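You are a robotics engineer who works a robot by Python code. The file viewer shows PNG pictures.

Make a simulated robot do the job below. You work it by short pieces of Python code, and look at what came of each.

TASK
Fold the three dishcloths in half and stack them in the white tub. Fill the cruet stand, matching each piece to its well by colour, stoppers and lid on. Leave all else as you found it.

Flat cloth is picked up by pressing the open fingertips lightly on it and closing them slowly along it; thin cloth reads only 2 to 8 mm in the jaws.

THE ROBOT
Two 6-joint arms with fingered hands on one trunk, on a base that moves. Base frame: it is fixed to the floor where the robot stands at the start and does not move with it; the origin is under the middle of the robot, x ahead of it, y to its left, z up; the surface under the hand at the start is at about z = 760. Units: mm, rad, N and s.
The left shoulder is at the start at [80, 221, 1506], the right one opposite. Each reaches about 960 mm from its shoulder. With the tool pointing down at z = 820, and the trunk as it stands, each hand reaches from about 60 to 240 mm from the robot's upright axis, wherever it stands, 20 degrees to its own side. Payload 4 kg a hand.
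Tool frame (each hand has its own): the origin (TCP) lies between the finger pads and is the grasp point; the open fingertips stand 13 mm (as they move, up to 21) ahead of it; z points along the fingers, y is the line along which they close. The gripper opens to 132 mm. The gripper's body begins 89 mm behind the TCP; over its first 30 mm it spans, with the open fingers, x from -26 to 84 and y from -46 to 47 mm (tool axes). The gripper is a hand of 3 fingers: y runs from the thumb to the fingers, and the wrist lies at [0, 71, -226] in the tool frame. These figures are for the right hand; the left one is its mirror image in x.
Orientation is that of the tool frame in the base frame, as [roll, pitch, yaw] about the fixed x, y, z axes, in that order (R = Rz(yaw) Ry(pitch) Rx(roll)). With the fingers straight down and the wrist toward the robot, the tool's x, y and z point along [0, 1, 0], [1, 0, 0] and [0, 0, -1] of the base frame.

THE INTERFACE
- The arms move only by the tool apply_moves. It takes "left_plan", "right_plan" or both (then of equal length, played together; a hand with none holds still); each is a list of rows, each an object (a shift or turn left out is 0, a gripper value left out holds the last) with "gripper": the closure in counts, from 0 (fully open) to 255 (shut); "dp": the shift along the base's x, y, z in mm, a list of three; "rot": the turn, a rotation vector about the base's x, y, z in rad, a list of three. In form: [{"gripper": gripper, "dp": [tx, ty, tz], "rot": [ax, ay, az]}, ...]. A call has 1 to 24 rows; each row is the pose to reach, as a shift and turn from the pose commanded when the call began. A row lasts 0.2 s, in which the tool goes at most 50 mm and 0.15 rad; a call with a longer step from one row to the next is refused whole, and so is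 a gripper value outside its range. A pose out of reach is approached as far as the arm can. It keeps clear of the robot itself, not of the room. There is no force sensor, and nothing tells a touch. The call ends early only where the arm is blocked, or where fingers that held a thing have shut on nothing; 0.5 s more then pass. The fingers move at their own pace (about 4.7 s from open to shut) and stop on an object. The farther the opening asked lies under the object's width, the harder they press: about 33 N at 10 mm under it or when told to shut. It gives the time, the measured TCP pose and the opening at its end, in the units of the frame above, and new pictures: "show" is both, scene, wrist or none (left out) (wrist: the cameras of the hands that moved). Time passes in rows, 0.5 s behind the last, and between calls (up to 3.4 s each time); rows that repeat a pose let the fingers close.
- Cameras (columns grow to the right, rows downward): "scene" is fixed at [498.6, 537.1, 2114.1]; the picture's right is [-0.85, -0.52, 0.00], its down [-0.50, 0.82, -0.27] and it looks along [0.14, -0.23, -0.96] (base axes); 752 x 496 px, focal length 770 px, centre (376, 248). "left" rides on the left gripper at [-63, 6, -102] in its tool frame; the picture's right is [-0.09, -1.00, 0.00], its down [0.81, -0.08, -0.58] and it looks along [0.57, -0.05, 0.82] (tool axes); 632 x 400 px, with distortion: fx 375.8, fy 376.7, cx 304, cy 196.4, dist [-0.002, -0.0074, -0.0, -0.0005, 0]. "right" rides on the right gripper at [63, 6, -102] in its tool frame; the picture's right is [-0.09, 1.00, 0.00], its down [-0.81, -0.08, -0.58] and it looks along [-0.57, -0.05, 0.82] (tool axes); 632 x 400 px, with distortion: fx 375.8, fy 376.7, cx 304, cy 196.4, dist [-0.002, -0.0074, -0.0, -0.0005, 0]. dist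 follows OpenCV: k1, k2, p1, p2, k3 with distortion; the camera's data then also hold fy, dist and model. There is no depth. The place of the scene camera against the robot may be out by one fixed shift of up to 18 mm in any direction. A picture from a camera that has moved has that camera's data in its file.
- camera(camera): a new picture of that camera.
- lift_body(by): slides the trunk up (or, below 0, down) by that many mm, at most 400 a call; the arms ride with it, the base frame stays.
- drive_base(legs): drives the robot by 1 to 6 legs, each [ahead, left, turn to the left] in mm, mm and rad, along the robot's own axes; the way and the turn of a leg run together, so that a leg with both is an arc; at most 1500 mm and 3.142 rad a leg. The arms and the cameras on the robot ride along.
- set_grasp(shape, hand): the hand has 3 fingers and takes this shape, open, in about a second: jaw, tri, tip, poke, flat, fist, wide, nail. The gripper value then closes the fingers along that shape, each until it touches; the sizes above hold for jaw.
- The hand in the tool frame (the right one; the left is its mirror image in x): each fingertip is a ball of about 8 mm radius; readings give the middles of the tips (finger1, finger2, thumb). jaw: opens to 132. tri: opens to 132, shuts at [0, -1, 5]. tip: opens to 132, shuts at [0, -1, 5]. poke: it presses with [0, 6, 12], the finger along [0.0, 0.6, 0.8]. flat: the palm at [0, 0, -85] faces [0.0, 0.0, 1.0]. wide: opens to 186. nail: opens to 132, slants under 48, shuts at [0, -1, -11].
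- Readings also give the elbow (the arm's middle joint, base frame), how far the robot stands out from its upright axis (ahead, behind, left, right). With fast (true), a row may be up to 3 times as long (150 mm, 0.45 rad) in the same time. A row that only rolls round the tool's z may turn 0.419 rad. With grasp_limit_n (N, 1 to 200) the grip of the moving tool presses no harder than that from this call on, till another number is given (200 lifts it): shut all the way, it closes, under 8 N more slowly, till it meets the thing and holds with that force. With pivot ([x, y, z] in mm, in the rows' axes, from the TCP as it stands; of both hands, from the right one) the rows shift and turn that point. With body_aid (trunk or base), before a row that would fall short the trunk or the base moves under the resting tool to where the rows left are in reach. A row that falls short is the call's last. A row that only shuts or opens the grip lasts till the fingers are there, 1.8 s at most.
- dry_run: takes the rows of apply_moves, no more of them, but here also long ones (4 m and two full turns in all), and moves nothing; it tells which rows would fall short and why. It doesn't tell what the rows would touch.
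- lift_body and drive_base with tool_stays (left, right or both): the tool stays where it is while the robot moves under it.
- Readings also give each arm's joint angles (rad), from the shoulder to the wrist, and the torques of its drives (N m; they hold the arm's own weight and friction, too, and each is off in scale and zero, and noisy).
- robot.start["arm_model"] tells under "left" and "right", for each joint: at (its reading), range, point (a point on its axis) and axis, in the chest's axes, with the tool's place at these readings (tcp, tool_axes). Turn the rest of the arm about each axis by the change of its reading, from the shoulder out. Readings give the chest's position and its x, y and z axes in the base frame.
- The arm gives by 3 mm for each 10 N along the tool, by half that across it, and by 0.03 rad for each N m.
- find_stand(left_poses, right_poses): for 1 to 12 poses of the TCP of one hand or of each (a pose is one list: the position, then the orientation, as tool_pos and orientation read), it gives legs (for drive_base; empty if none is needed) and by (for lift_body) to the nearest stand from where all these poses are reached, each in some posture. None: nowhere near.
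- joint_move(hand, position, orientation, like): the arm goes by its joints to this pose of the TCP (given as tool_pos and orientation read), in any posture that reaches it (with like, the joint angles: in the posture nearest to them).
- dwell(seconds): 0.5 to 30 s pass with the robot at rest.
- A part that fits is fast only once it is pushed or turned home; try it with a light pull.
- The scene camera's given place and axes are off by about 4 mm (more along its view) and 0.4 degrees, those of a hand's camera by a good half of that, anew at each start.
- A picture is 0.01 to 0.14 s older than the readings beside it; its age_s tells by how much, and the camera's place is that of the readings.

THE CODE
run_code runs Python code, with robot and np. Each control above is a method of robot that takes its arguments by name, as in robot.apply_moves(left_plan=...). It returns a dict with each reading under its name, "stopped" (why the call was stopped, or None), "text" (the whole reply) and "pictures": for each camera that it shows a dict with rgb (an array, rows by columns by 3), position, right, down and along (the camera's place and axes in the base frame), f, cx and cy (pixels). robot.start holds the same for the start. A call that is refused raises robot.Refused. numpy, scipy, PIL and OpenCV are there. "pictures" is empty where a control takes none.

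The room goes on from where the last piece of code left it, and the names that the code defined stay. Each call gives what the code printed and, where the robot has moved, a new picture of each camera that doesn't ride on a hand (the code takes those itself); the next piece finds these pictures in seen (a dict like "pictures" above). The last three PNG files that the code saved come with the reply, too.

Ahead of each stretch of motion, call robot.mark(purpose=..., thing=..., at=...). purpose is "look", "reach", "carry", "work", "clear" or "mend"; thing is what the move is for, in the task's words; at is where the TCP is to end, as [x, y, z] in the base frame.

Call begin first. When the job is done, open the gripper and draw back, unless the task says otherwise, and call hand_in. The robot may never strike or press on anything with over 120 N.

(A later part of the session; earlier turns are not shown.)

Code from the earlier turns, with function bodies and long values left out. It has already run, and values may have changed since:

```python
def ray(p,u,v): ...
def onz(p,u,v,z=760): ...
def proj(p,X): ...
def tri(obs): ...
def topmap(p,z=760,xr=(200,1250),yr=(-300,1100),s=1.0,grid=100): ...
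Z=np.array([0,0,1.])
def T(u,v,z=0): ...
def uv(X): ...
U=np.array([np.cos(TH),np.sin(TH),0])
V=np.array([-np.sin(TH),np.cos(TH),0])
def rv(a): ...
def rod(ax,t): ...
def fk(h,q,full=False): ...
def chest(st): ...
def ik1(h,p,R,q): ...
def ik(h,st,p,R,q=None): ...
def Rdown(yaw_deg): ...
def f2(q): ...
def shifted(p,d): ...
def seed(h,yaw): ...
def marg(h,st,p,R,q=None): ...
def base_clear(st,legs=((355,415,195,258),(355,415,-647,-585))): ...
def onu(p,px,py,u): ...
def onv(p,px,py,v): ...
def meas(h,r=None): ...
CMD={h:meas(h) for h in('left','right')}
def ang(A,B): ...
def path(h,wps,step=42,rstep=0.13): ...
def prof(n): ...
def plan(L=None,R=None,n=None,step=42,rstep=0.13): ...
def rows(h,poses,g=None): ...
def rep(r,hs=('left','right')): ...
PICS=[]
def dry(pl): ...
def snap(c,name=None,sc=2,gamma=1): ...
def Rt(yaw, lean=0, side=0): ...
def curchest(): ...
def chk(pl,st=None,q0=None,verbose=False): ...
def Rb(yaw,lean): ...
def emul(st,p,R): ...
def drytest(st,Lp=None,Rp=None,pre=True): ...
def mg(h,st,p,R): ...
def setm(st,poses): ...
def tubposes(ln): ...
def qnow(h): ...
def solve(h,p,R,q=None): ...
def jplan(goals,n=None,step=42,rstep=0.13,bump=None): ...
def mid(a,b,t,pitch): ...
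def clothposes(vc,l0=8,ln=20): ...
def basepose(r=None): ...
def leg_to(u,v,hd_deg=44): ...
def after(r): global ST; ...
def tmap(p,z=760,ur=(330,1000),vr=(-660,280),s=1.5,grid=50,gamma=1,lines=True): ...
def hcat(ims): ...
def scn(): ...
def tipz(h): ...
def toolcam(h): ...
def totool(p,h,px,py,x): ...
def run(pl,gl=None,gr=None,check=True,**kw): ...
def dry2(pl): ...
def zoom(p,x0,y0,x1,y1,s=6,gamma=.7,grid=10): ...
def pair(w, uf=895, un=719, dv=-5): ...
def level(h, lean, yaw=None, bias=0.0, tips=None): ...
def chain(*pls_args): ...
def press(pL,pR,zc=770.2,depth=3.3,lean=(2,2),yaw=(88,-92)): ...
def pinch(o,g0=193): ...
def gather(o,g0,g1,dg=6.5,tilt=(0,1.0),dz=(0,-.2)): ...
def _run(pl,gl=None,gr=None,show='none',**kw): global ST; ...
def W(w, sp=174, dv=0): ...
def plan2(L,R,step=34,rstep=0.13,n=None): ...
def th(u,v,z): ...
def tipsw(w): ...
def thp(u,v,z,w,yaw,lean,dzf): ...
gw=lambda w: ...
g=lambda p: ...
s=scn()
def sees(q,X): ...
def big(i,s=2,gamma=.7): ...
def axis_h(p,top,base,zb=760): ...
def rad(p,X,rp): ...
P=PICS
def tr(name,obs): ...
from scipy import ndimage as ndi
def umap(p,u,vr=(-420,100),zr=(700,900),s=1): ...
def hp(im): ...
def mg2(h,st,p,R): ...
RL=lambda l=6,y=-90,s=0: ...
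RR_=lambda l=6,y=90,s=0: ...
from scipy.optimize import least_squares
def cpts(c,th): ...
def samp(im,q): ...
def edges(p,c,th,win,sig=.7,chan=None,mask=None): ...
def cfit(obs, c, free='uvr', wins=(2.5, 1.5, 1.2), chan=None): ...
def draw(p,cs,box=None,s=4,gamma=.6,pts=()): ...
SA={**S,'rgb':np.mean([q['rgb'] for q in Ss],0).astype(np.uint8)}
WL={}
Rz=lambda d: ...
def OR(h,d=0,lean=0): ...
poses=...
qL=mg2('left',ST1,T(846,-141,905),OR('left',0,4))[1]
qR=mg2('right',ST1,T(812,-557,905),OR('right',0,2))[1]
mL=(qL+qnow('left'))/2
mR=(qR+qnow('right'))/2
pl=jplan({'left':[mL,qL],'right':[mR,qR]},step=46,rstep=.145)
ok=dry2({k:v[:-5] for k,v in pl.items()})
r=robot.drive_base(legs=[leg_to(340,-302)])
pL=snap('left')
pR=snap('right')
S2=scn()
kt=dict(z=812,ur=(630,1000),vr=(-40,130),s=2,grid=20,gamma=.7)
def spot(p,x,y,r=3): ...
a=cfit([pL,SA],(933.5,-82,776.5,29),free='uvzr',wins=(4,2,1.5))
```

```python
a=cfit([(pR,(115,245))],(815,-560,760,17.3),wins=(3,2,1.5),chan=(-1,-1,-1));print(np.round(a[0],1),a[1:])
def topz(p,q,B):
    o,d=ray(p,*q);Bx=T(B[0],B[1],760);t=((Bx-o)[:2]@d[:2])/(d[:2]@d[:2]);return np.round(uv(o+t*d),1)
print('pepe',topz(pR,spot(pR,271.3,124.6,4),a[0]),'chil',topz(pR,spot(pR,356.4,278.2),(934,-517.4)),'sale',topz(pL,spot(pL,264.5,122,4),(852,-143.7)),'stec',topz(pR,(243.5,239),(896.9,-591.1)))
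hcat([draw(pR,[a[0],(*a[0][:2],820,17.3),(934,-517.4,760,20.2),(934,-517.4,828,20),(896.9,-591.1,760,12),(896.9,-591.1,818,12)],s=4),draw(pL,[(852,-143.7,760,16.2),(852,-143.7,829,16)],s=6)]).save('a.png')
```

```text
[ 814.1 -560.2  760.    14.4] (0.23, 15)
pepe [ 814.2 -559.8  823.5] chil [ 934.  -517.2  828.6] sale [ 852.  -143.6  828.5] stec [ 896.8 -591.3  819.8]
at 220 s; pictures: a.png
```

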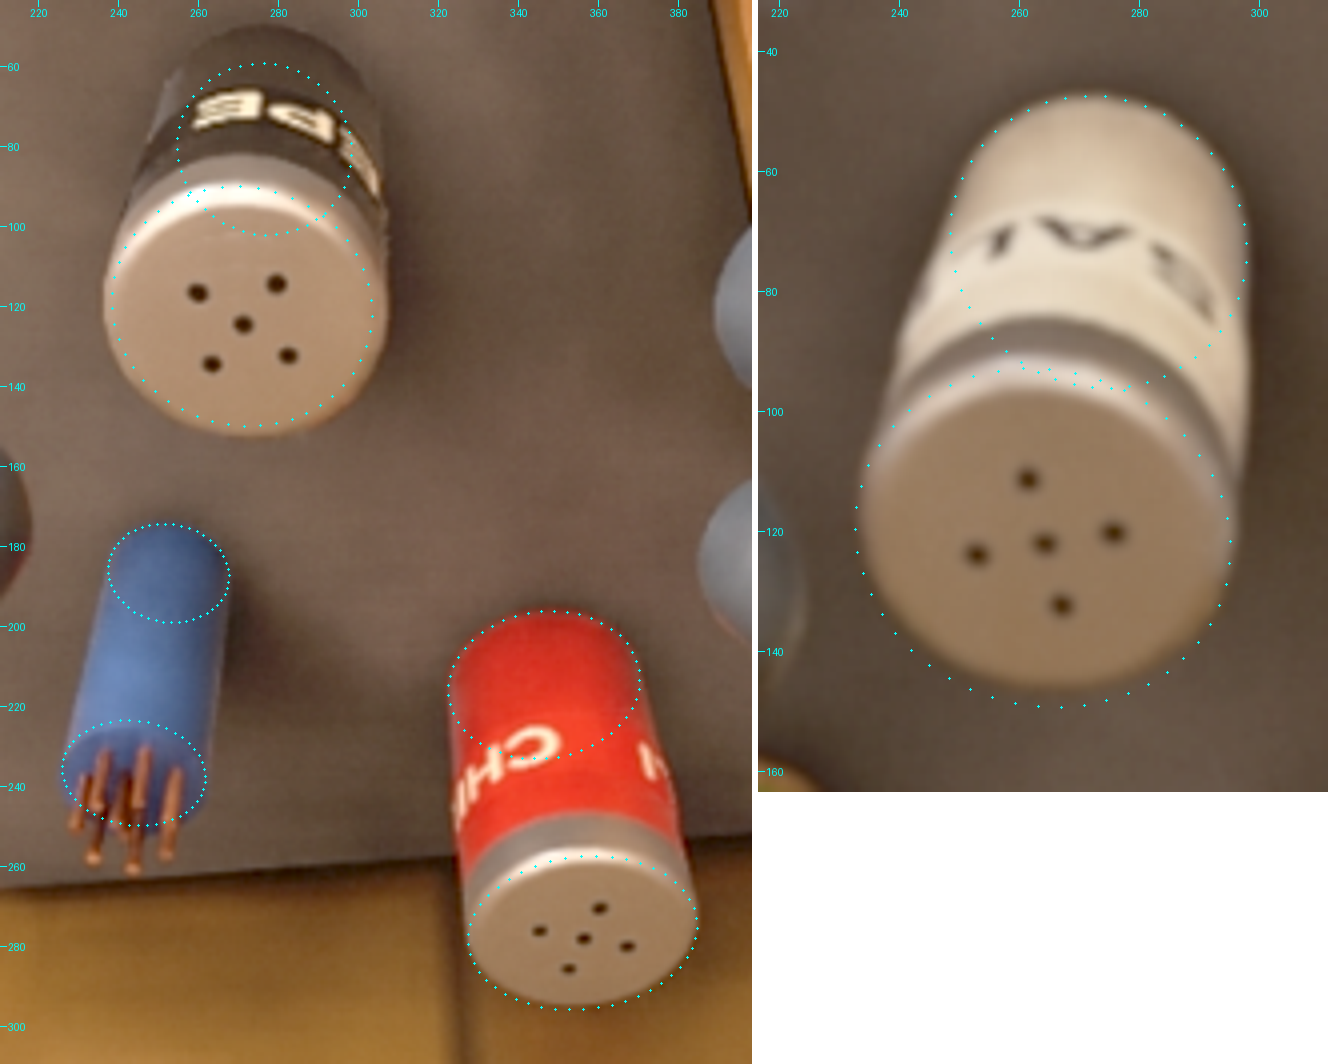

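```python
print(uv(onz(pR,276,49.5,760)),uv(onz(pR,*spot(pR,271.3,124.6,4),828.5)))
def gpose(h,u,v,ztip,r,d=0,lean=0):
    R=OR(h,d,lean);yc=((r+8)-np.sqrt((r+8)**2-144))/2-.3
    return T(u,v,ztip)-R@np.array([0,yc,4.5]),R
def up(P,dz,d=0): return (P[0]+Z*dz,Rz(d)@P[1])
def tipc(h):
    t=tipz(h);A=2*(t[1:,:2]-t[0,:2]);b=(t[1:,:2]**2).sum(1)-(t[0,:2]**2).sum();c=np.linalg.solve(A,b)
    return np.r_[c,t[:,2].mean(),np.linalg.norm(t[0,:2]-c)-8]
gL=gpose('left',851.5,-143.3,816,16);gR=gpose('right',812.5,-559.3,816,17.5)
robot.mark(purpose='reach',thing='white salt shaker and black pepper shaker',at=list(gL[0]))
run(plan(L=[up(gL,40),gL],R=[up(gR,40),gR],step=30))
pL=snap('left');pR=snap('right');hcat([g(pL),g(pR)]).save('m.png')
print(tipz('left'),tipz('right'))
```

```text
[ 793.7 -557.8  760. ] [ 811.8 -559.2  828.5]
t 221.0 stopped None chest [ 326.4 -286.  1448. ]
  left uvz [ 851.2 -142.5  820.7] err [-0.3 -0.5  0.2] 0.005 w 51.8 q [-0.32 0.25 1.30 -0.67 -1.75 -1.30] tau [-0.95 15.59 5.70 -0.47 0.00 -0.01]
  right uvz [ 812.2 -560.4  820.3] err [-0.3  0.1 -0.2] 0.005 w 54.0 q [-0.04 0.07 1.52 -0.70 -1.62 -1.55] tau [1.22 10.69 5.46 -0.51 0.08 -0.06]
[[ 839.7 -176.9  815.6]
 [ 862.9 -176.5  815.8]
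 [ 851.3 -107.9  816.9]] [[ 800.1 -525.7  815.2]
 [ 823.9 -526.   814.7]
 [ 811.8 -596.3  816.3]]
at 221 s; pictures: scene, m.png
```

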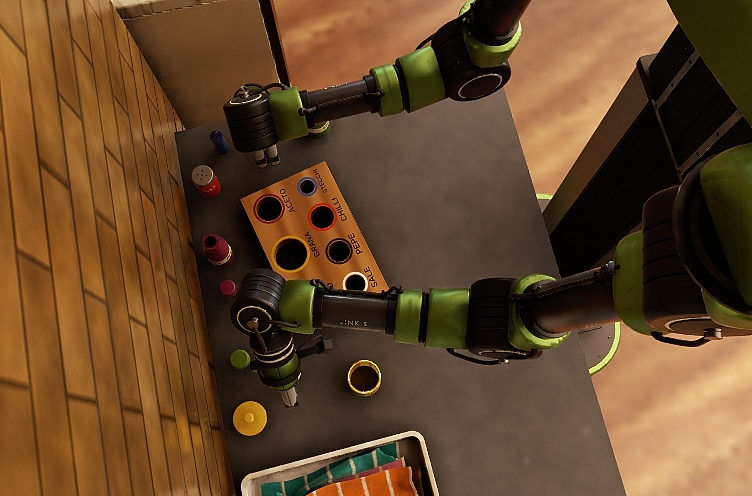

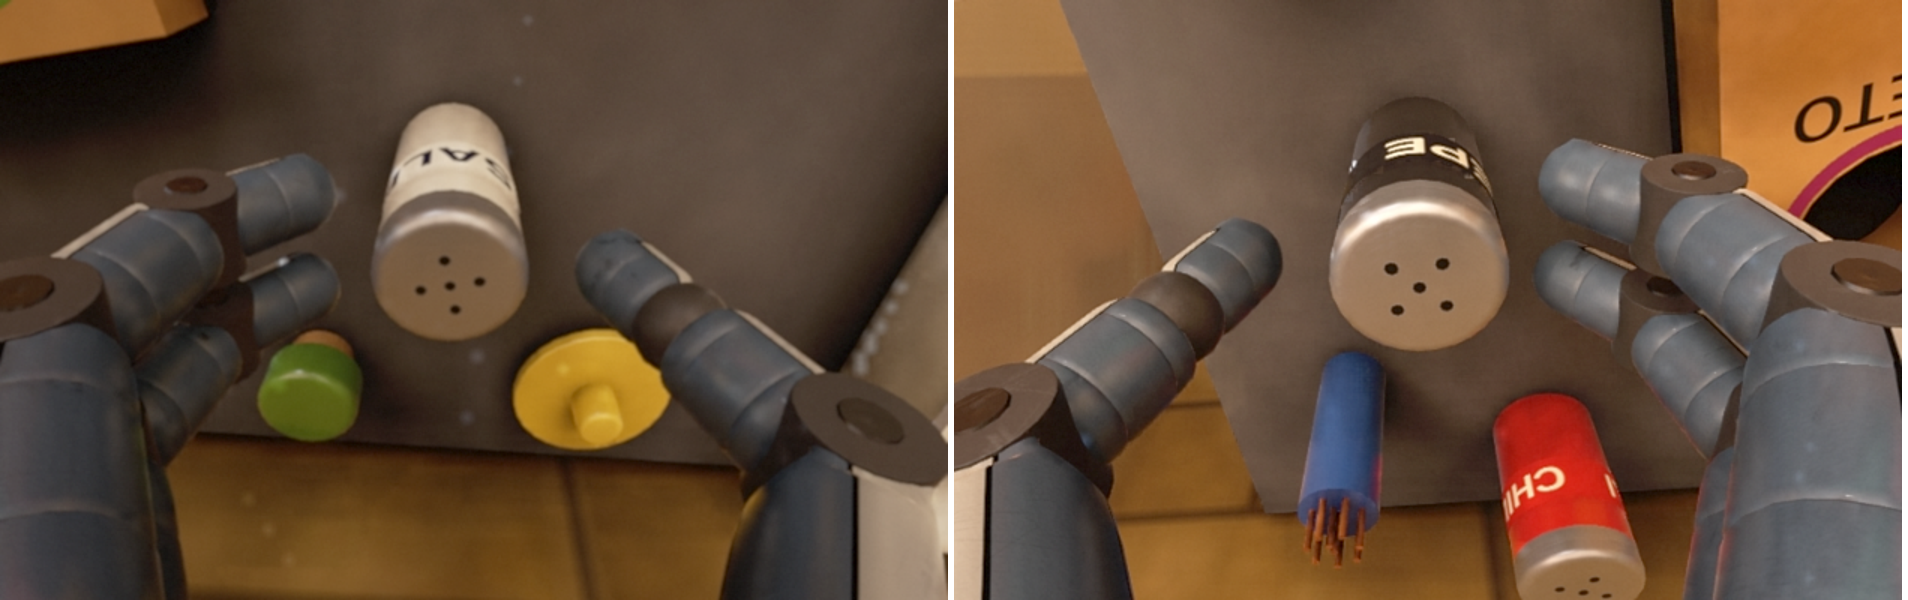

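```python
pL0,pR0=pL,pR
pLh,pRh=[q for q in PICS if q.get('cam')=='left'][-2],[q for q in PICS if q.get('cam')=='right'][-2]
tr('sale',[(pLh,spot(pLh,264.5,122,4)),(pL,spot(pL,450/1.5,285.5/1.5,5))])
tr('pepe',[(pRh,spot(pRh,271.3,124.6,4)),(pR,spot(pR,(1419.5-954)/1.5,287/1.5,5))])
r=run({'left':[gL],'right':[gR]},gl=255,gr=255,grasp_limit_n=20)
print(tipz('left'),tipz('right'),tipc('left'),tipc('right'))
pL=snap('left');pR=snap('right');hcat([g(pL),g(pR)]).save('m.png')
```

```text
sale [ 851.4 -143.5  829.5] [0.1, 0.1]
pepe [ 809.7 -558.6  832.9] [0.0, 0.0]
t 223.2 stopped None chest [ 326.4 -286.1 1448. ]
  left uvz [ 851.3 -141.7  820.5] err [-0.2  0.3  0. ] 0.006 w 25.2 q [-0.32 0.24 1.30 -0.67 -1.75 -1.30] tau [-0.83 15.83 5.33 -0.58 -0.11 -0.04]
  right uvz [ 811.9 -560.4  820.3] err [-0.6  0.1 -0.2] 0.005 w 29.2 q [-0.04 0.07 1.52 -0.70 -1.62 -1.55] tau [1.19 11.47 5.63 -0.56 0.07 -0.09]
[[ 839.8 -162.7  815.4]
 [ 863.2 -161.8  815.5]
 [ 851.3 -122.9  817.5]] [[ 799.3 -539.3  814.7]
 [ 824.1 -537.6  815.7]
 [ 812.7 -581.4  817.4]] [ 850.8 -144.3  816.1   13.4] [ 813.  -558.1  815.9   15.3]
at 223 s; pictures: scene, m.png
```

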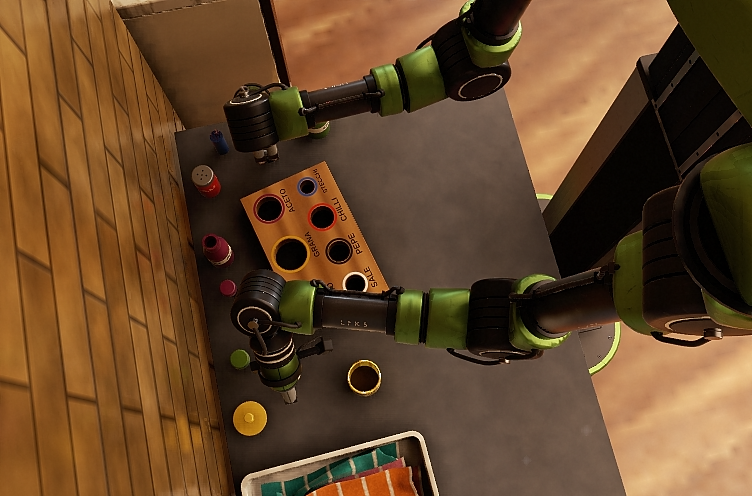

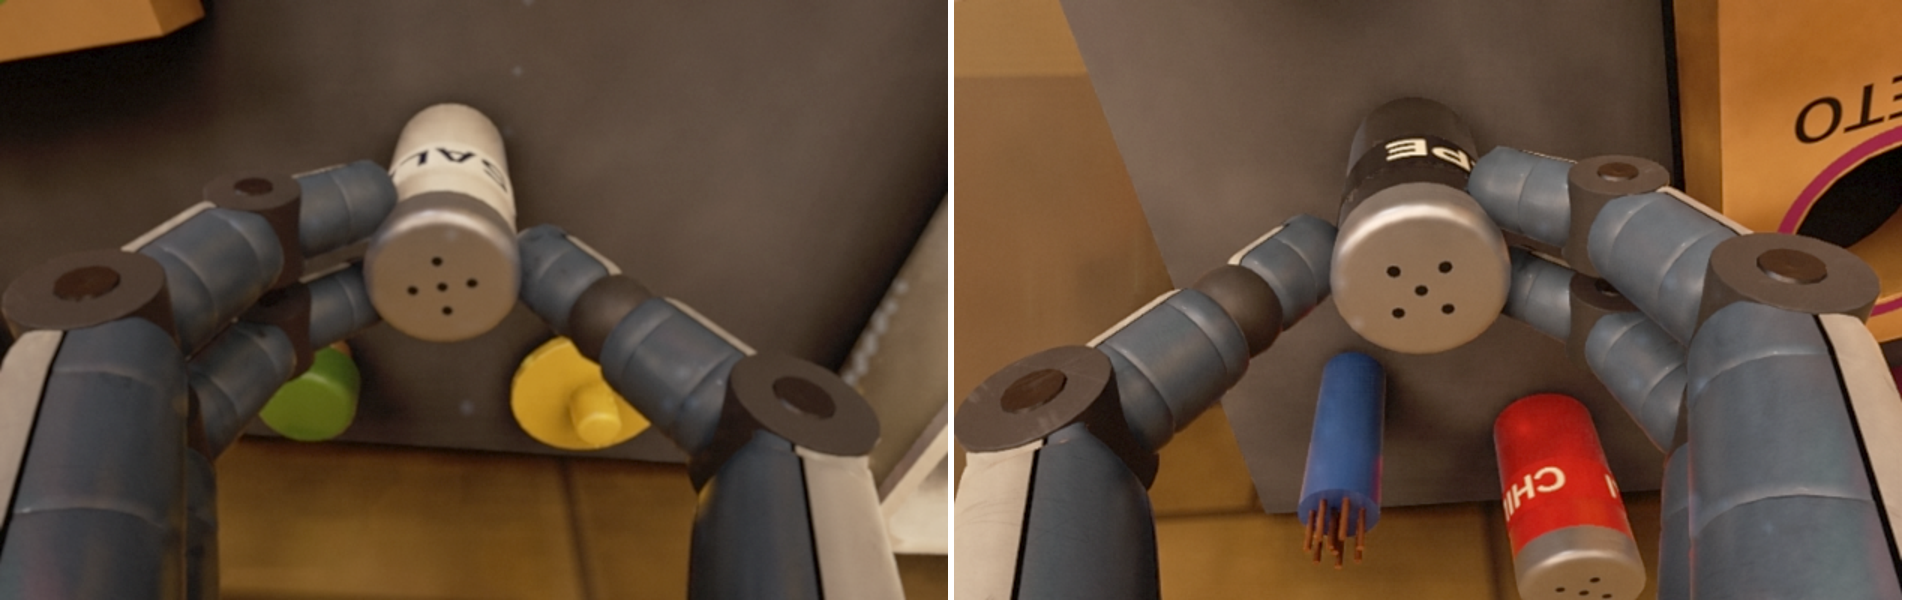

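```python
HB={}
def hold(h,B):
    p,R=meas(h);HB[h]=(R.T@(T(*B)-p),R.T@Z,CMD[h][1].copy());print('in tool',HB[h][0].round(1))
def at(h,u,v,z,d):
    R=Rz(d)@HB[h][2];return (T(u,v,z)-R@HB[h][0],R)
def bot(h): p,R=meas(h);return uv(p+R@HB[h][0])
hold('left',(851.2,-144.0,760));hold('right',(811.5,-558.8,760))
robot.mark(purpose='carry',thing='white salt shaker',at=list(at('left',709.5,-266.5,765,-45)[0]))
pl=plan(L=[at('left',851,-144,785,0),at('left',815,-170,822,-12),at('left',730,-250,826,-40),at('left',709.5,-266.5,810,-45)],R=[at('right',811.5,-558.8,790,0),at('right',800,-545,826,5)],step=36)
run(pl)
pL=snap('left','l',gamma=.7);print(bot('left'))
```

```text
in tool [-0.4  2.3 60.5]
in tool [ 0.4  1.4 60.3]
t 225.6 stopped None chest [ 325.5 -286.1 1448. ]
  left uvz [ 711.6 -265.2  870.9] err [ 0.2 -0.   0.4] 0.003 w 25.2 q [-0.77 -0.06 1.82 -0.70 -1.70 -1.70] tau [-0.93 9.43 6.03 -0.47 0.18 -0.08]
  right uvz [ 800.7 -546.5  886.3] err [ 0.2 -0.2 -0. ] 0.005 w 28.9 q [-0.08 0.03 1.76 -0.71 -1.74 -1.72] tau [1.63 10.30 5.73 -0.48 0.09 -0.13]
[ 709.8 -266.6  810.4]
at 226 s; pictures: scene, l.png
```

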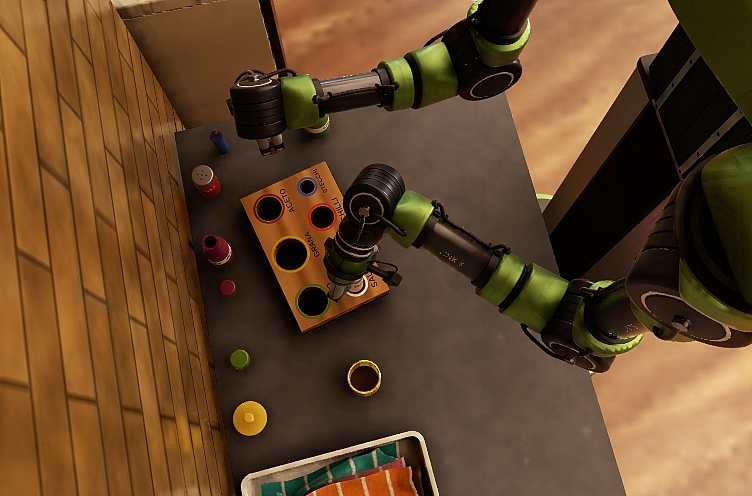

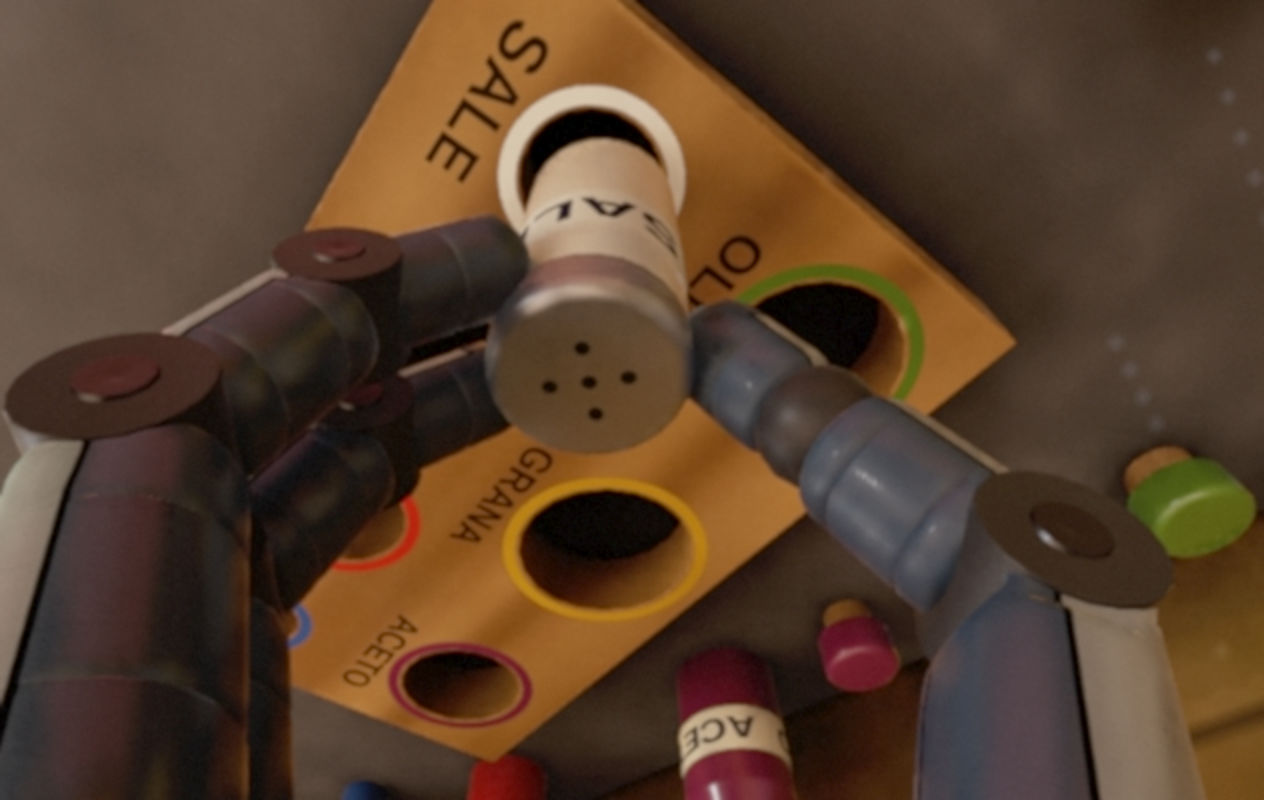

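```python
def standfit(p,arcs,x0=(0,0,0),wins=(5,3,1.5,1.2),free=(0,1,2,3)):
    x=np.r_[x0,0.].astype(float)[:4] if len(x0)==3 else np.array(x0,float);free=list(free)
    cc=lambda k,x:WL[k][0]+np.array([x[0],x[1],x[2],x[3]])
    for w in wins:
        Es={k:edges(p,cc(k,x),np.radians(np.arange(a,b,4.)),w) for k,(a,b) in arcs.items()}
        def res(y):
            xx=x.copy();xx[free]=y;return np.concatenate([((proj(p,cpts(cc(k,xx),th))-E)*n).sum(1) for k,(E,n,th) in Es.items()])
        f=least_squares(res,x[free],loss='cauchy',f_scale=.3);x[free]=f.x
    print('stand',x.round(2),'res',np.median(np.abs(f.fun)).round(2),len(f.fun));return x,[cc(k,x) for k in WL]
draw(pL,[WL[k][0]+[0.5,-2,-2,0] for k in WL]+[(*bot('left'),16.2)],box=(130,20,500,390),s=3).save('a.png')
```

```text
at 226 s; pictures: a.png
```

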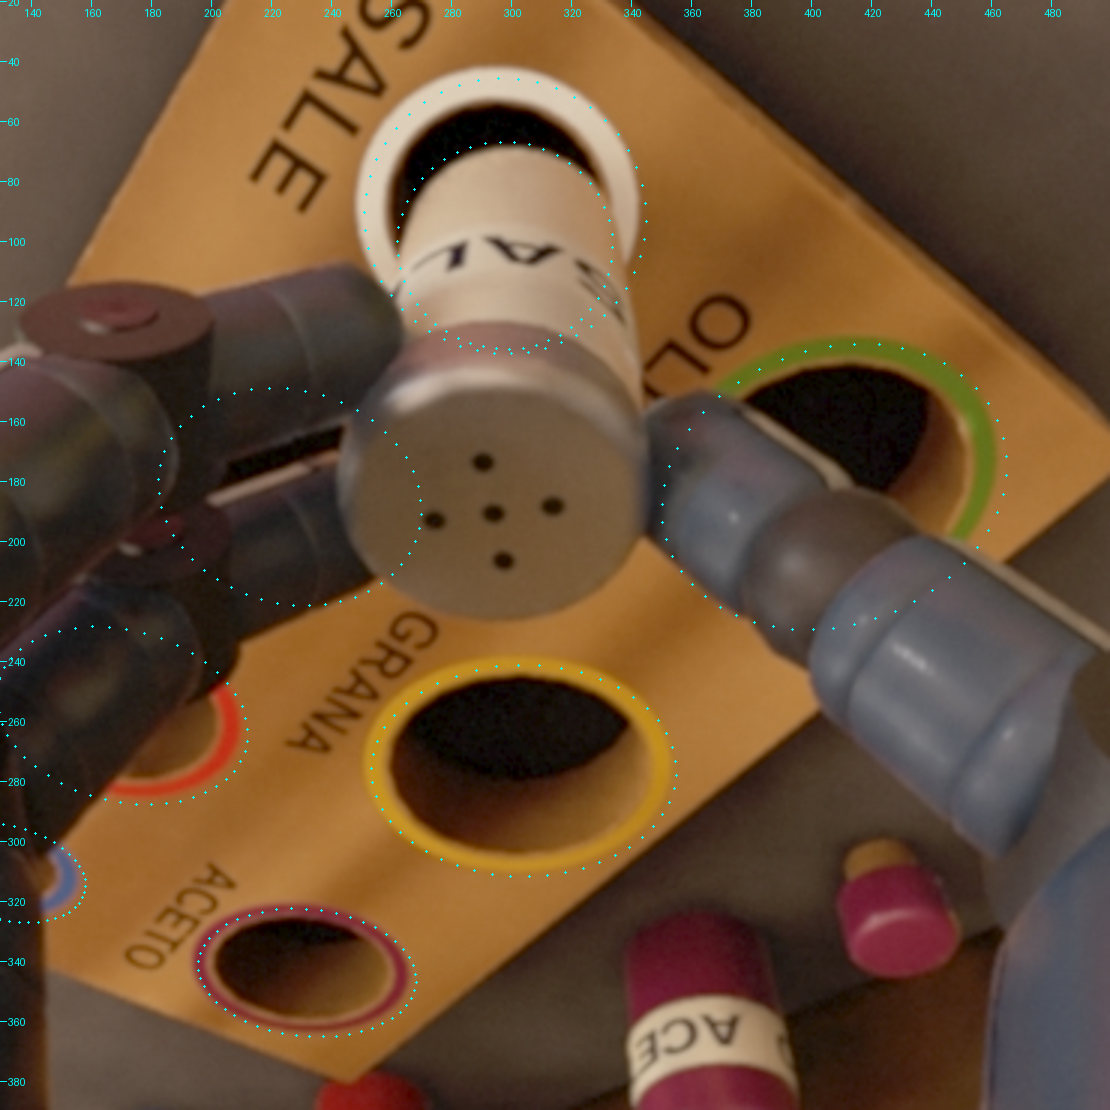

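```python
def iswood(p,q):
    c=samp(ndi.gaussian_filter(p['rgb'].astype(float),(1,1,0)),q)+1
    return (c[:,0]>60)&(c[:,1]/c[:,0]>.42)&(c[:,1]/c[:,0]<.78)&(c[:,2]/c[:,0]<.42)&(c[:,2]/c[:,0]>.08)
def standfit(p,keys=None,x0=(0,0,0,0),wins=(4,2.5,1.5,1.2),free=(0,1,2,3),q=False):
    x=np.array(x0,float);free=list(free);keys=keys or list(WL)
    cc=lambda k,x:WL[k][0]+x
    for w in wins:
        Es={}
        for k in keys:
            th=np.radians(np.arange(0,360,4.));c=cc(k,x)
            if (T(*c[:3])-p['position'])@np.array(p['along'])<20: continue
            qq=proj(p,cpts(c,th));th=th[(qq[:,0]>5)&(qq[:,0]<626)&(qq[:,1]>5)&(qq[:,1]<394)]
            if len(th)<5: continue
            th=th[iswood(p,proj(p,cpts(c+[0,0,0,3.],th)))]
            if len(th)<5: continue
            E,n,th=edges(p,c,th,w)
            if len(th)>4: Es[k]=(E,n,th)
        def res(y):
            xx=x.copy();xx[free]=y;return np.concatenate([((proj(p,cpts(cc(k,xx),th))-E)*n).sum(1) for k,(E,n,th) in Es.items()])
        f=least_squares(res,x[free],loss='cauchy',f_scale=.3);x[free]=f.x
    if not q: print('stand',x.round(2),'res',np.median(np.abs(f.fun)).round(2),{k:len(v[2]) for k,v in Es.items()})
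    return x
x=standfit(pL,x0=(-1,-1.5,-2,0))
x1=standfit(pL,['sale'],x0=x,free=(0,1),wins=(2,1.2));w_=WL['sale'][0]+x1
b=cfit([(pL,(70,200))],(*bot('left'),16),wins=(3,2,1.2));print('well',w_.round(1),'piece',b[0].round(1),b[1:])
wi=cfit([(pL,(60,210))],(*w_[:3],17.3),wins=(3,2,1.2));print('inner',wi[0].round(1))
fl=cfit([(pL,(270,360))],(*(WL['gran'][0]+x)[:2],766,28.5),free='z',wins=(8,4,2));print('floor',fl[0].round(1),fl[1:])
draw(pL,[WL[k][0]+x for k in WL]+[b[0],fl[0],wi[0]],box=(130,20,500,390),s=3).save('a.png')
```

```text
stand [-1.6 -2.2 -2.4 -0.2] res 0.37 {'stec': 26, 'acet': 90, 'chil': 32, 'gran': 84, 'sale': 54, 'olio': 46}
stand [-1.6 -1.9 -2.4 -0.2] res 0.2 {'sale': 56}
well [ 707.8 -266.8  798.6   22.2] piece [ 711.2 -266.4  810.4   16.5] (0.13, 30)
inner [ 708.1 -266.9  798.6   17.6]
floor [ 807.7 -345.8  775.1   28.5] (0.32, 23)
at 226 s; pictures: a.png
```

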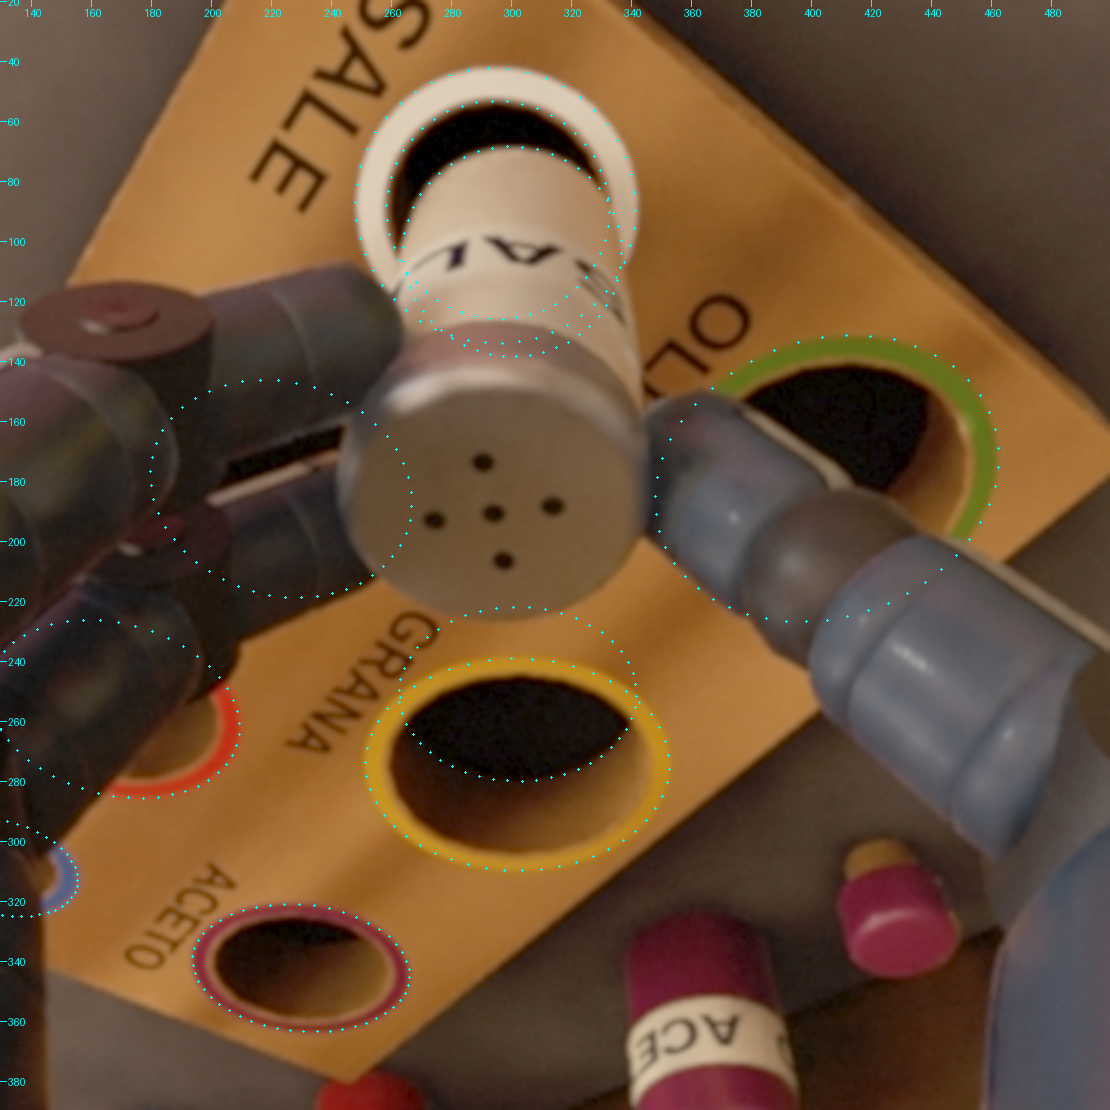

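```python
print(uv(onz(pL,*spot(pL,294,190.7,5),879.9)))
def nudge(h,du,dv,dz): return (CMD[h][0]+du*U+dv*V+dz*Z,CMD[h][1])
run({'left':[nudge('left',-2.2,-.2,-5),nudge('left',-2.9,-.3,-9)]})
pL=snap('left')
def look(h,p,k,r,arc,x0,chan=None,ring=True,zb=None):
    x=standfit(p,x0=x0,wins=(3,2,1.2));x1=standfit(p,[k],x0=x,free=(0,1),wins=(2,1.2),q=True);w_=WL[k][0]+x1
    B=bot(h);b=cfit([(p,arc)],(B[0],B[1],B[2] if zb is None else zb,r),wins=(3,2,1.2),chan=chan,free='uv');print('well',w_.round(1),'piece',b[0].round(1),b[1:],'-> move',(w_[:2]-b[0][:2]).round(1),'bot',B.round(1))
    draw(p,[w_,b[0]],s=7).save('a.png');return x,w_[:2]-b[0][:2]
x,e=look('left',pL,'sale',16.2,(70,200),x)
```

```text
[ 709.9 -266.9  879.9]
t 226.4 stopped None chest [ 325.5 -286.1 1448. ]
  left uvz [ 708.5 -265.6  861.2] err [-0.  -0.1 -0.3] 0.003 w 25.2 q [-0.78 -0.07 1.80 -0.70 -1.69 -1.68] tau [-0.60 9.15 5.60 -0.49 0.18 0.02]
stand [-1.7 -1.7 -2.3 -0.2] res 0.31 {'stec': 30, 'acet': 90, 'chil': 41, 'gran': 85, 'pepe': 18, 'sale': 55, 'olio': 40}
well [ 707.8 -266.6  798.7   22.2] piece [ 706.2 -266.2  800.7   16.2] (0.25, 21) -> move [ 1.7 -0.4] bot [ 706.6 -267.1  800.7]
at 226 s; pictures: scene, a.png
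```

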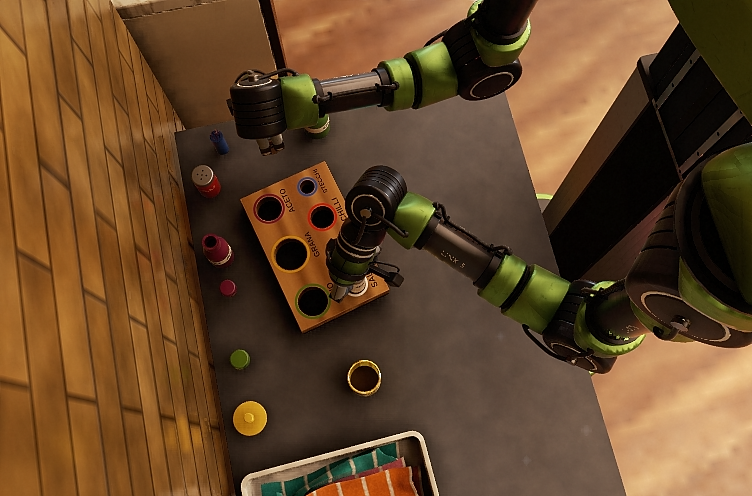

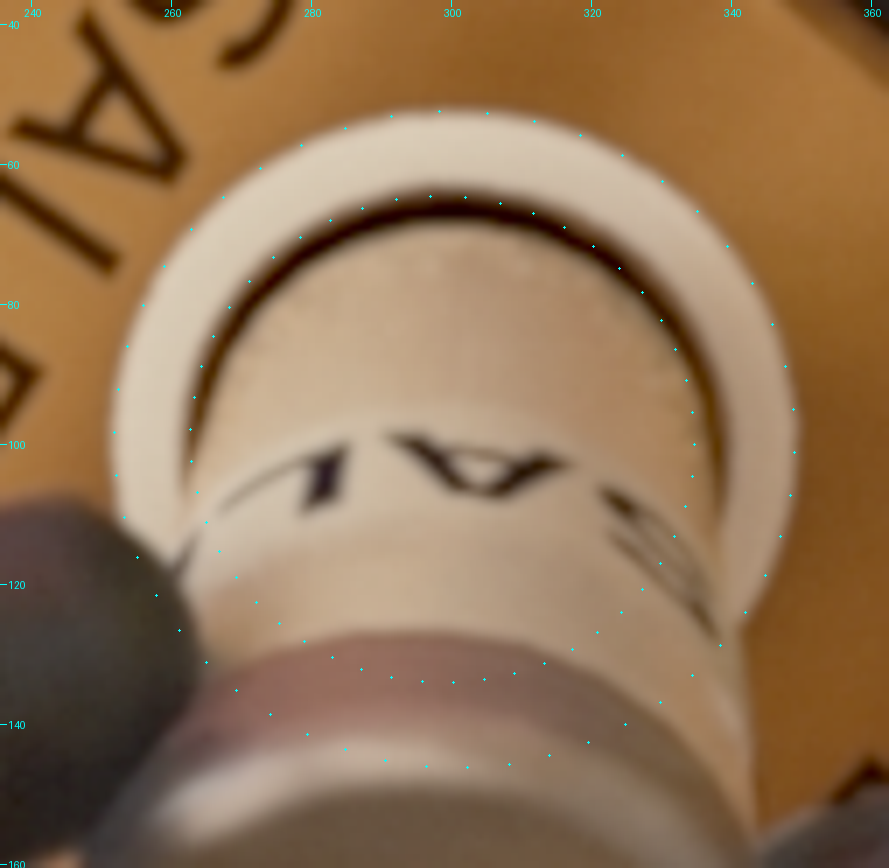

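```python
run({'left':[nudge('left',.1,0,-z) for z in(4,11,18,23,26)]});print(bot('left'))
pL=snap('left','l',gamma=.7)
```

```text
t 227.7 stopped None chest [ 325.5 -286.1 1448. ]
  left uvz [ 708.5 -266.   835.8] err [-0.1 -0.6  0.3] 0.003 w 25.2 q [-0.78 -0.07 1.72 -0.70 -1.63 -1.62] tau [-1.00 9.00 5.70 -0.54 0.10 0.00]
[ 706.6 -267.5  775.3]
at 228 s; pictures: scene, l.png
```

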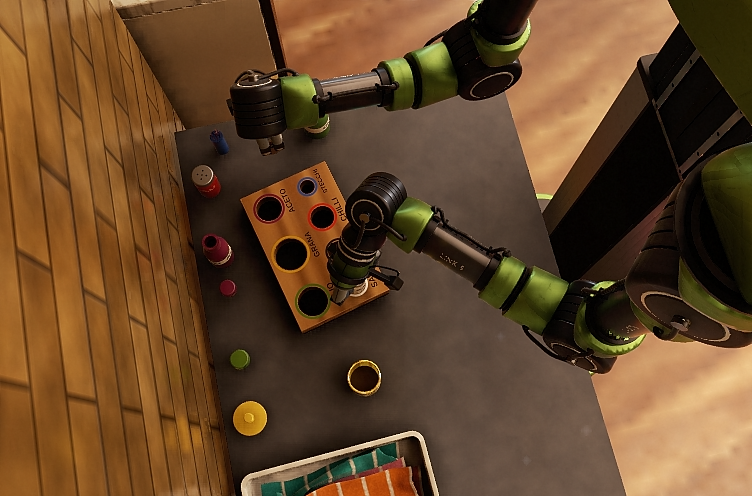

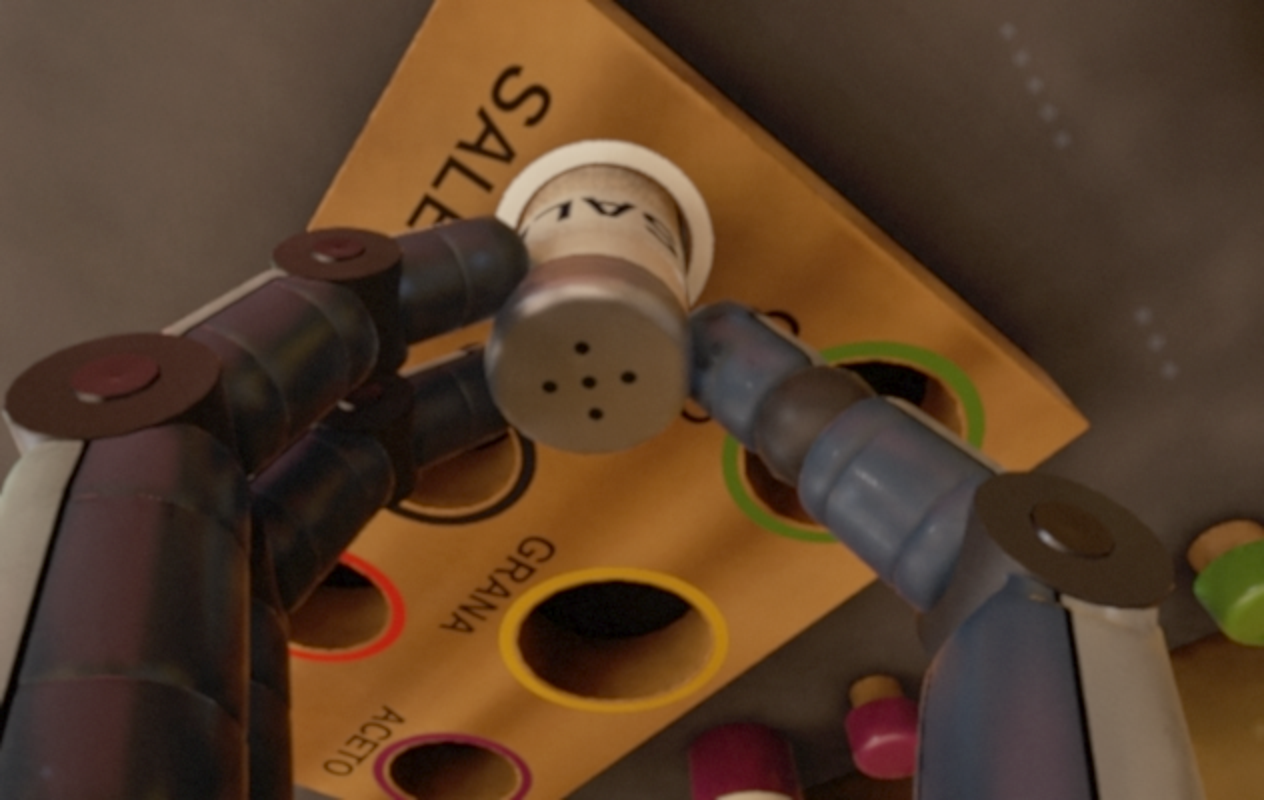

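```python
run({'left':[nudge('left',.3,.4,-3)]});print(bot('left'))
pL=snap('left');print(spot(pL,294,190.7,5))
```

```text
t 228.3 stopped None chest [ 325.5 -286.1 1448. ]
  left uvz [ 709.3 -265.3  832.9] err [ 0.4 -0.2  0.4] 0.003 w 25.2 q [-0.78 -0.07 1.71 -0.70 -1.62 -1.62] tau [-0.52 10.17 5.64 -0.52 0.12 -0.01]
[ 707.4 -266.8  772.4]
(np.float64(294.0867437810943), np.float64(190.7028474339358))
at 228 s; pictures: scene
```

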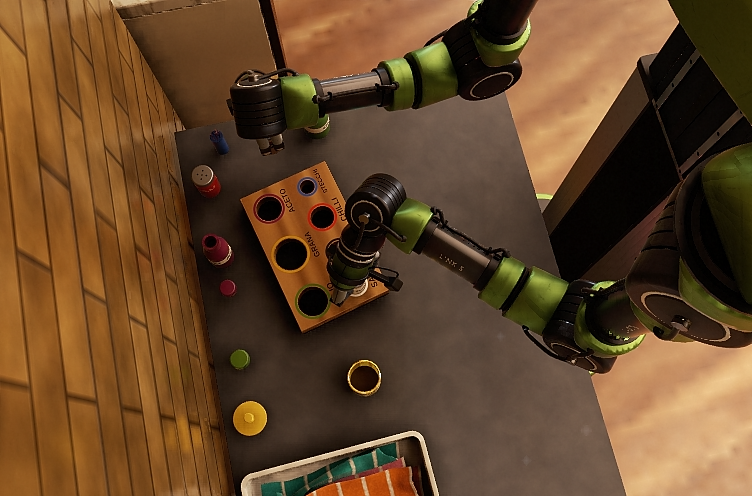

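```python
run({'left':[nudge('left',0,0,-3),nudge('left',0,0,-5)]});print(bot('left'))
pL=snap('left');print(spot(pL,294,190.7,5))
ph=[q for q in PICS if q.get('cam')=='left'][-5]
print(uv(np.array(ph['position'])))
x=standfit(ph,x0=x)
for k,arc in(('gran',(270,360)),('acet',(285,340)),('olio',(-30,30))):
    for z0 in(764,770,776):
        fl=cfit([(ph,arc)],(*(WL[k][0]+x)[:2],z0,WL[k][1][3]),free='z',wins=(4,3,2),chan=(-1,0,0));print(k,fl[0].round(1),fl[1:])
```

```text
t 228.8 stopped None chest [ 325.2 -286.  1448.1]
  left uvz [ 709.6 -265.4  830.3] err [ 0.7 -0.4  2.8] 0.003 w 25.2 q [-0.78 -0.07 1.70 -0.70 -1.61 -1.62] tau [-0.70 8.53 4.58 -0.19 0.16 0.01]
[ 707.7 -266.9  769.8]
(np.float64(295.00581919919364), np.float64(191.44119686538338))
[ 662.6 -223.8  973.4]
stand [-1.7 -2.  -2.3 -0.2] res 0.38 {'stec': 26, 'acet': 90, 'chil': 32, 'gran': 84, 'sale': 56, 'olio': 46}
gran [ 807.7 -345.6  763.4   28.9] (0.57, 16)
gran [ 807.7 -345.6  774.6   28.9] (0.3, 23)
gran [ 807.7 -345.6  774.6   28.9] (0.3, 23)
acet [ 829.5 -437.2  761.3   22.3] (0.65, 2)
numpy/_core/fromnumeric.py:3860: RuntimeWarning: Mean of empty slice.
  return _methods._mean(a, axis=axis, dtype=dtype,
numpy/_core/_methods.py:144: RuntimeWarning: invalid value encountered in scalar divide
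  ret = ret.dtype.type(ret / rcount)
acet [ 829.5 -437.2  772.1   22.3] (nan, 0)
acet [ 829.5 -437.2  775.3   22.3] (0.2, 14)
olio [ 786.2 -253.6  762.    25.7] (0.44, 7)
olio [ 786.2 -253.6  771.5   25.7] (0.4, 9)
olio [ 786.2 -253.6  774.6   25.7] (0.1, 8)
at 229 s; pictures: scene
```

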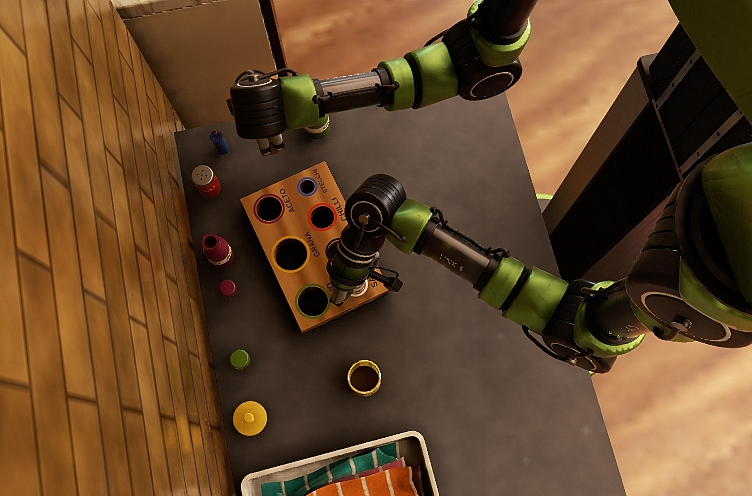

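```python
robot.mark(purpose='clear',thing='white salt shaker',at=list(CMD['left'][0]+Z*45))
run({'left':[nudge('left',0,0,2)]},gl=gw(44))
a=nudge('left',0,0,45)
robot.mark(purpose='carry',thing='black pepper shaker',at=list(at('right',722.5,-332.5,770,45)[0]))
gG=gpose('left',728,-104,811,28,-15)
pl=plan2([a,(T(715,-200,892),OR('left',-32)),(T(722,-120,885),OR('left',-18)),up(gG,62)],
         [at('right',795,-535,828,7),at('right',765,-460,830,22),at('right',730,-355,826,41),at('right',722.5,-332.5,808,45)],step=38)
n=len(pl['left'])
run(pl,gl=[gw(44)]*3+[gw(76)]*(n-3))
pL=snap('left');pR=snap('right');hcat([g(pL),g(pR)]).save('m.png')
```

```text
t 229.6 stopped None chest [ 325.6 -286.  1447.9]
  left uvz [ 708.6 -265.3  829.5] err [-0.3 -0.2  0. ] 0.003 w 35.1 q [-0.78 -0.07 1.71 -0.70 -1.61 -1.62] tau [-1.41 8.83 5.33 -0.50 0.09 -0.01]
t 232.3 stopped None chest [ 324.8 -285.1 1448. ]
  left uvz [ 728.  -102.3  877.8] err [-0.2  1.   0.3] 0.003 w 74.4 q [-0.34 -0.15 1.93 -0.72 -1.77 -1.65] tau [-1.38 7.15 5.44 -0.56 0.06 -0.01]
  right uvz [ 723.5 -332.8  868.7] err [-0.3  0.4  0.4] 0.004 w 29.6 q [-0.69 -0.08 1.84 -0.69 -1.65 -1.76] tau [1.74 8.32 5.36 -0.46 0.23 -0.13]
at 232 s; pictures: scene, m.png
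```

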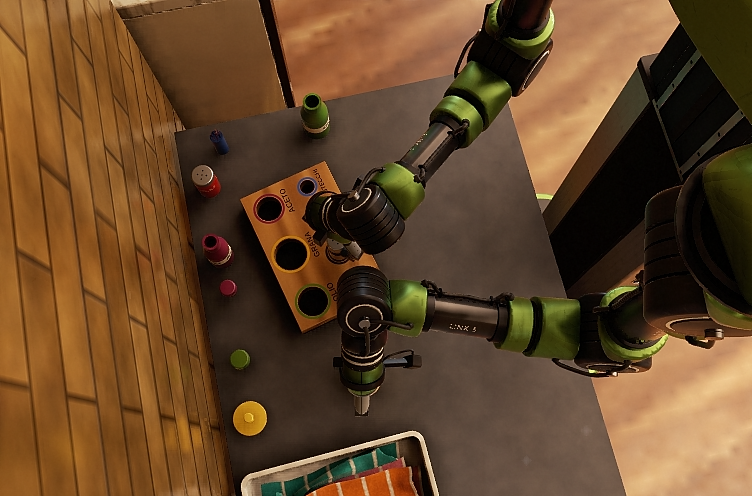

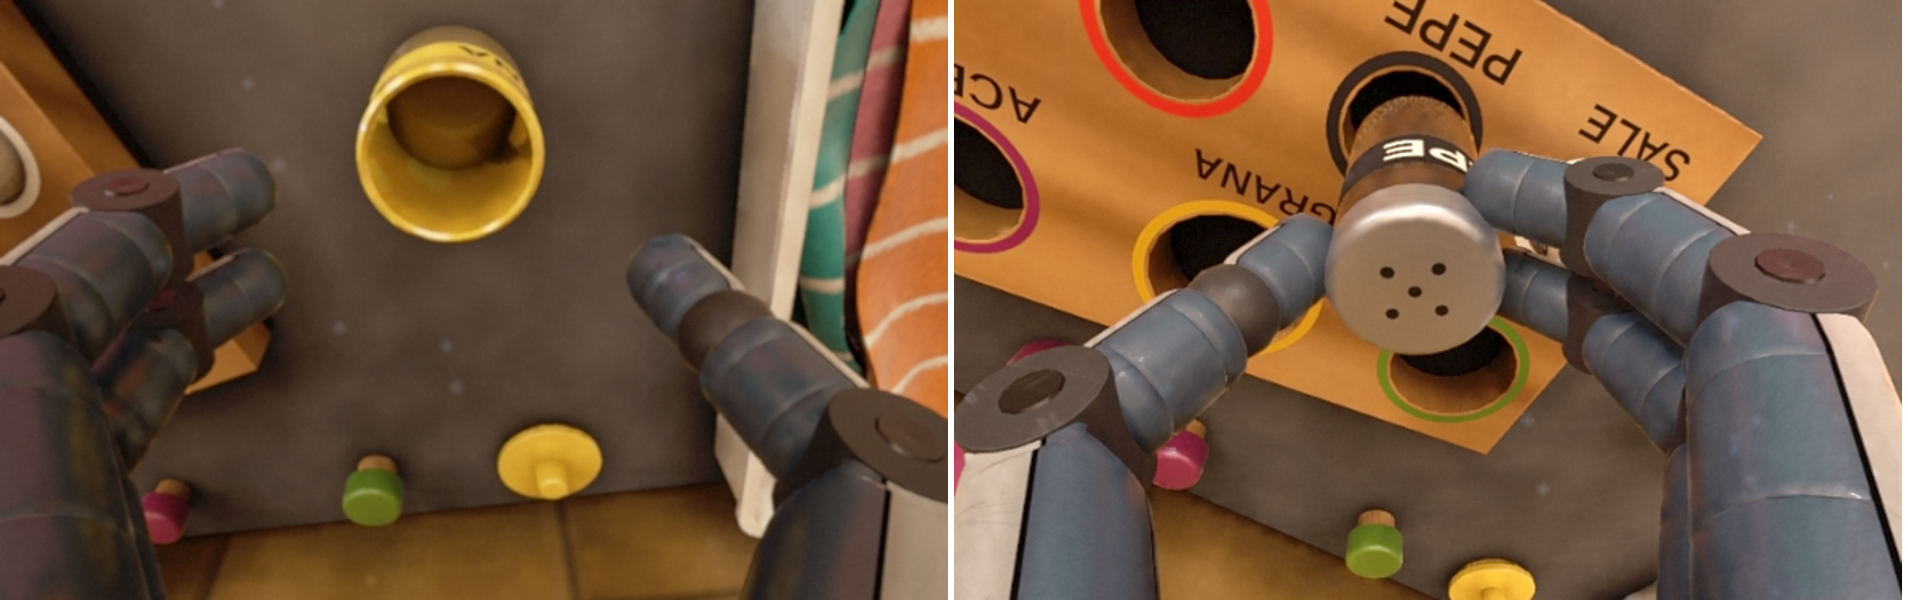

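```python
xR=standfit(pR,x0=(-2,-2,0,0),wins=(6,4,2.5,1.5,1.2))
x1=standfit(pR,['pepe'],x0=xR,free=(0,1),wins=(2,1.2));w_=WL['pepe'][0]+x1;B=bot('right')
b=cfit([(pR,(160,290))],(*B,17.5),wins=(3,2,1.2),chan=(1,1,1));print('well',w_.round(1),'piece',b[0].round(1),b[1:],'bot',B.round(1))
print('top',uv(onz(pR,*spot(pR,(1415-954)/1.5,291.5/1.5,5),B[2]+72.9)))
gt=cfit([pL],(728,-104,822,28),wins=(8,4,2,1.2),chan=(1,1,-1));print('rim',gt[0].round(1),gt[1:])
gb=cfit([(pL,(105,225))],(728,-104,760,27.5),wins=(6,3,2,1.2),chan=(1,1,-2));print('base',gb[0].round(1),gb[1:])
hcat([draw(pR,[w_,b[0]],s=6),draw(pL,[gt[0],gb[0]],s=4)]).save('a.png')
```

```text
stand [-1.1 -0.3  3.9 -0.2] res 0.52 {'acet': 16, 'chil': 25, 'gran': 17, 'pepe': 11, 'olio': 9}
stand [-1.1  0.   3.9 -0.2] res 0.29 {'pepe': 12}
well [ 723.6 -329.9  804.9   24. ] piece [ 722.7 -331.8  808.4   18.5] (0.13, 32) bot [ 722.2 -331.9  808.4]
top [ 721.6 -333.2  881.3]
rim [ 727.  -103.7  822.    27.6] (0.19, 71)
base [ 728.2 -103.5  760.    26.8] (0.25, 25)
at 232 s; pictures: a.png
```

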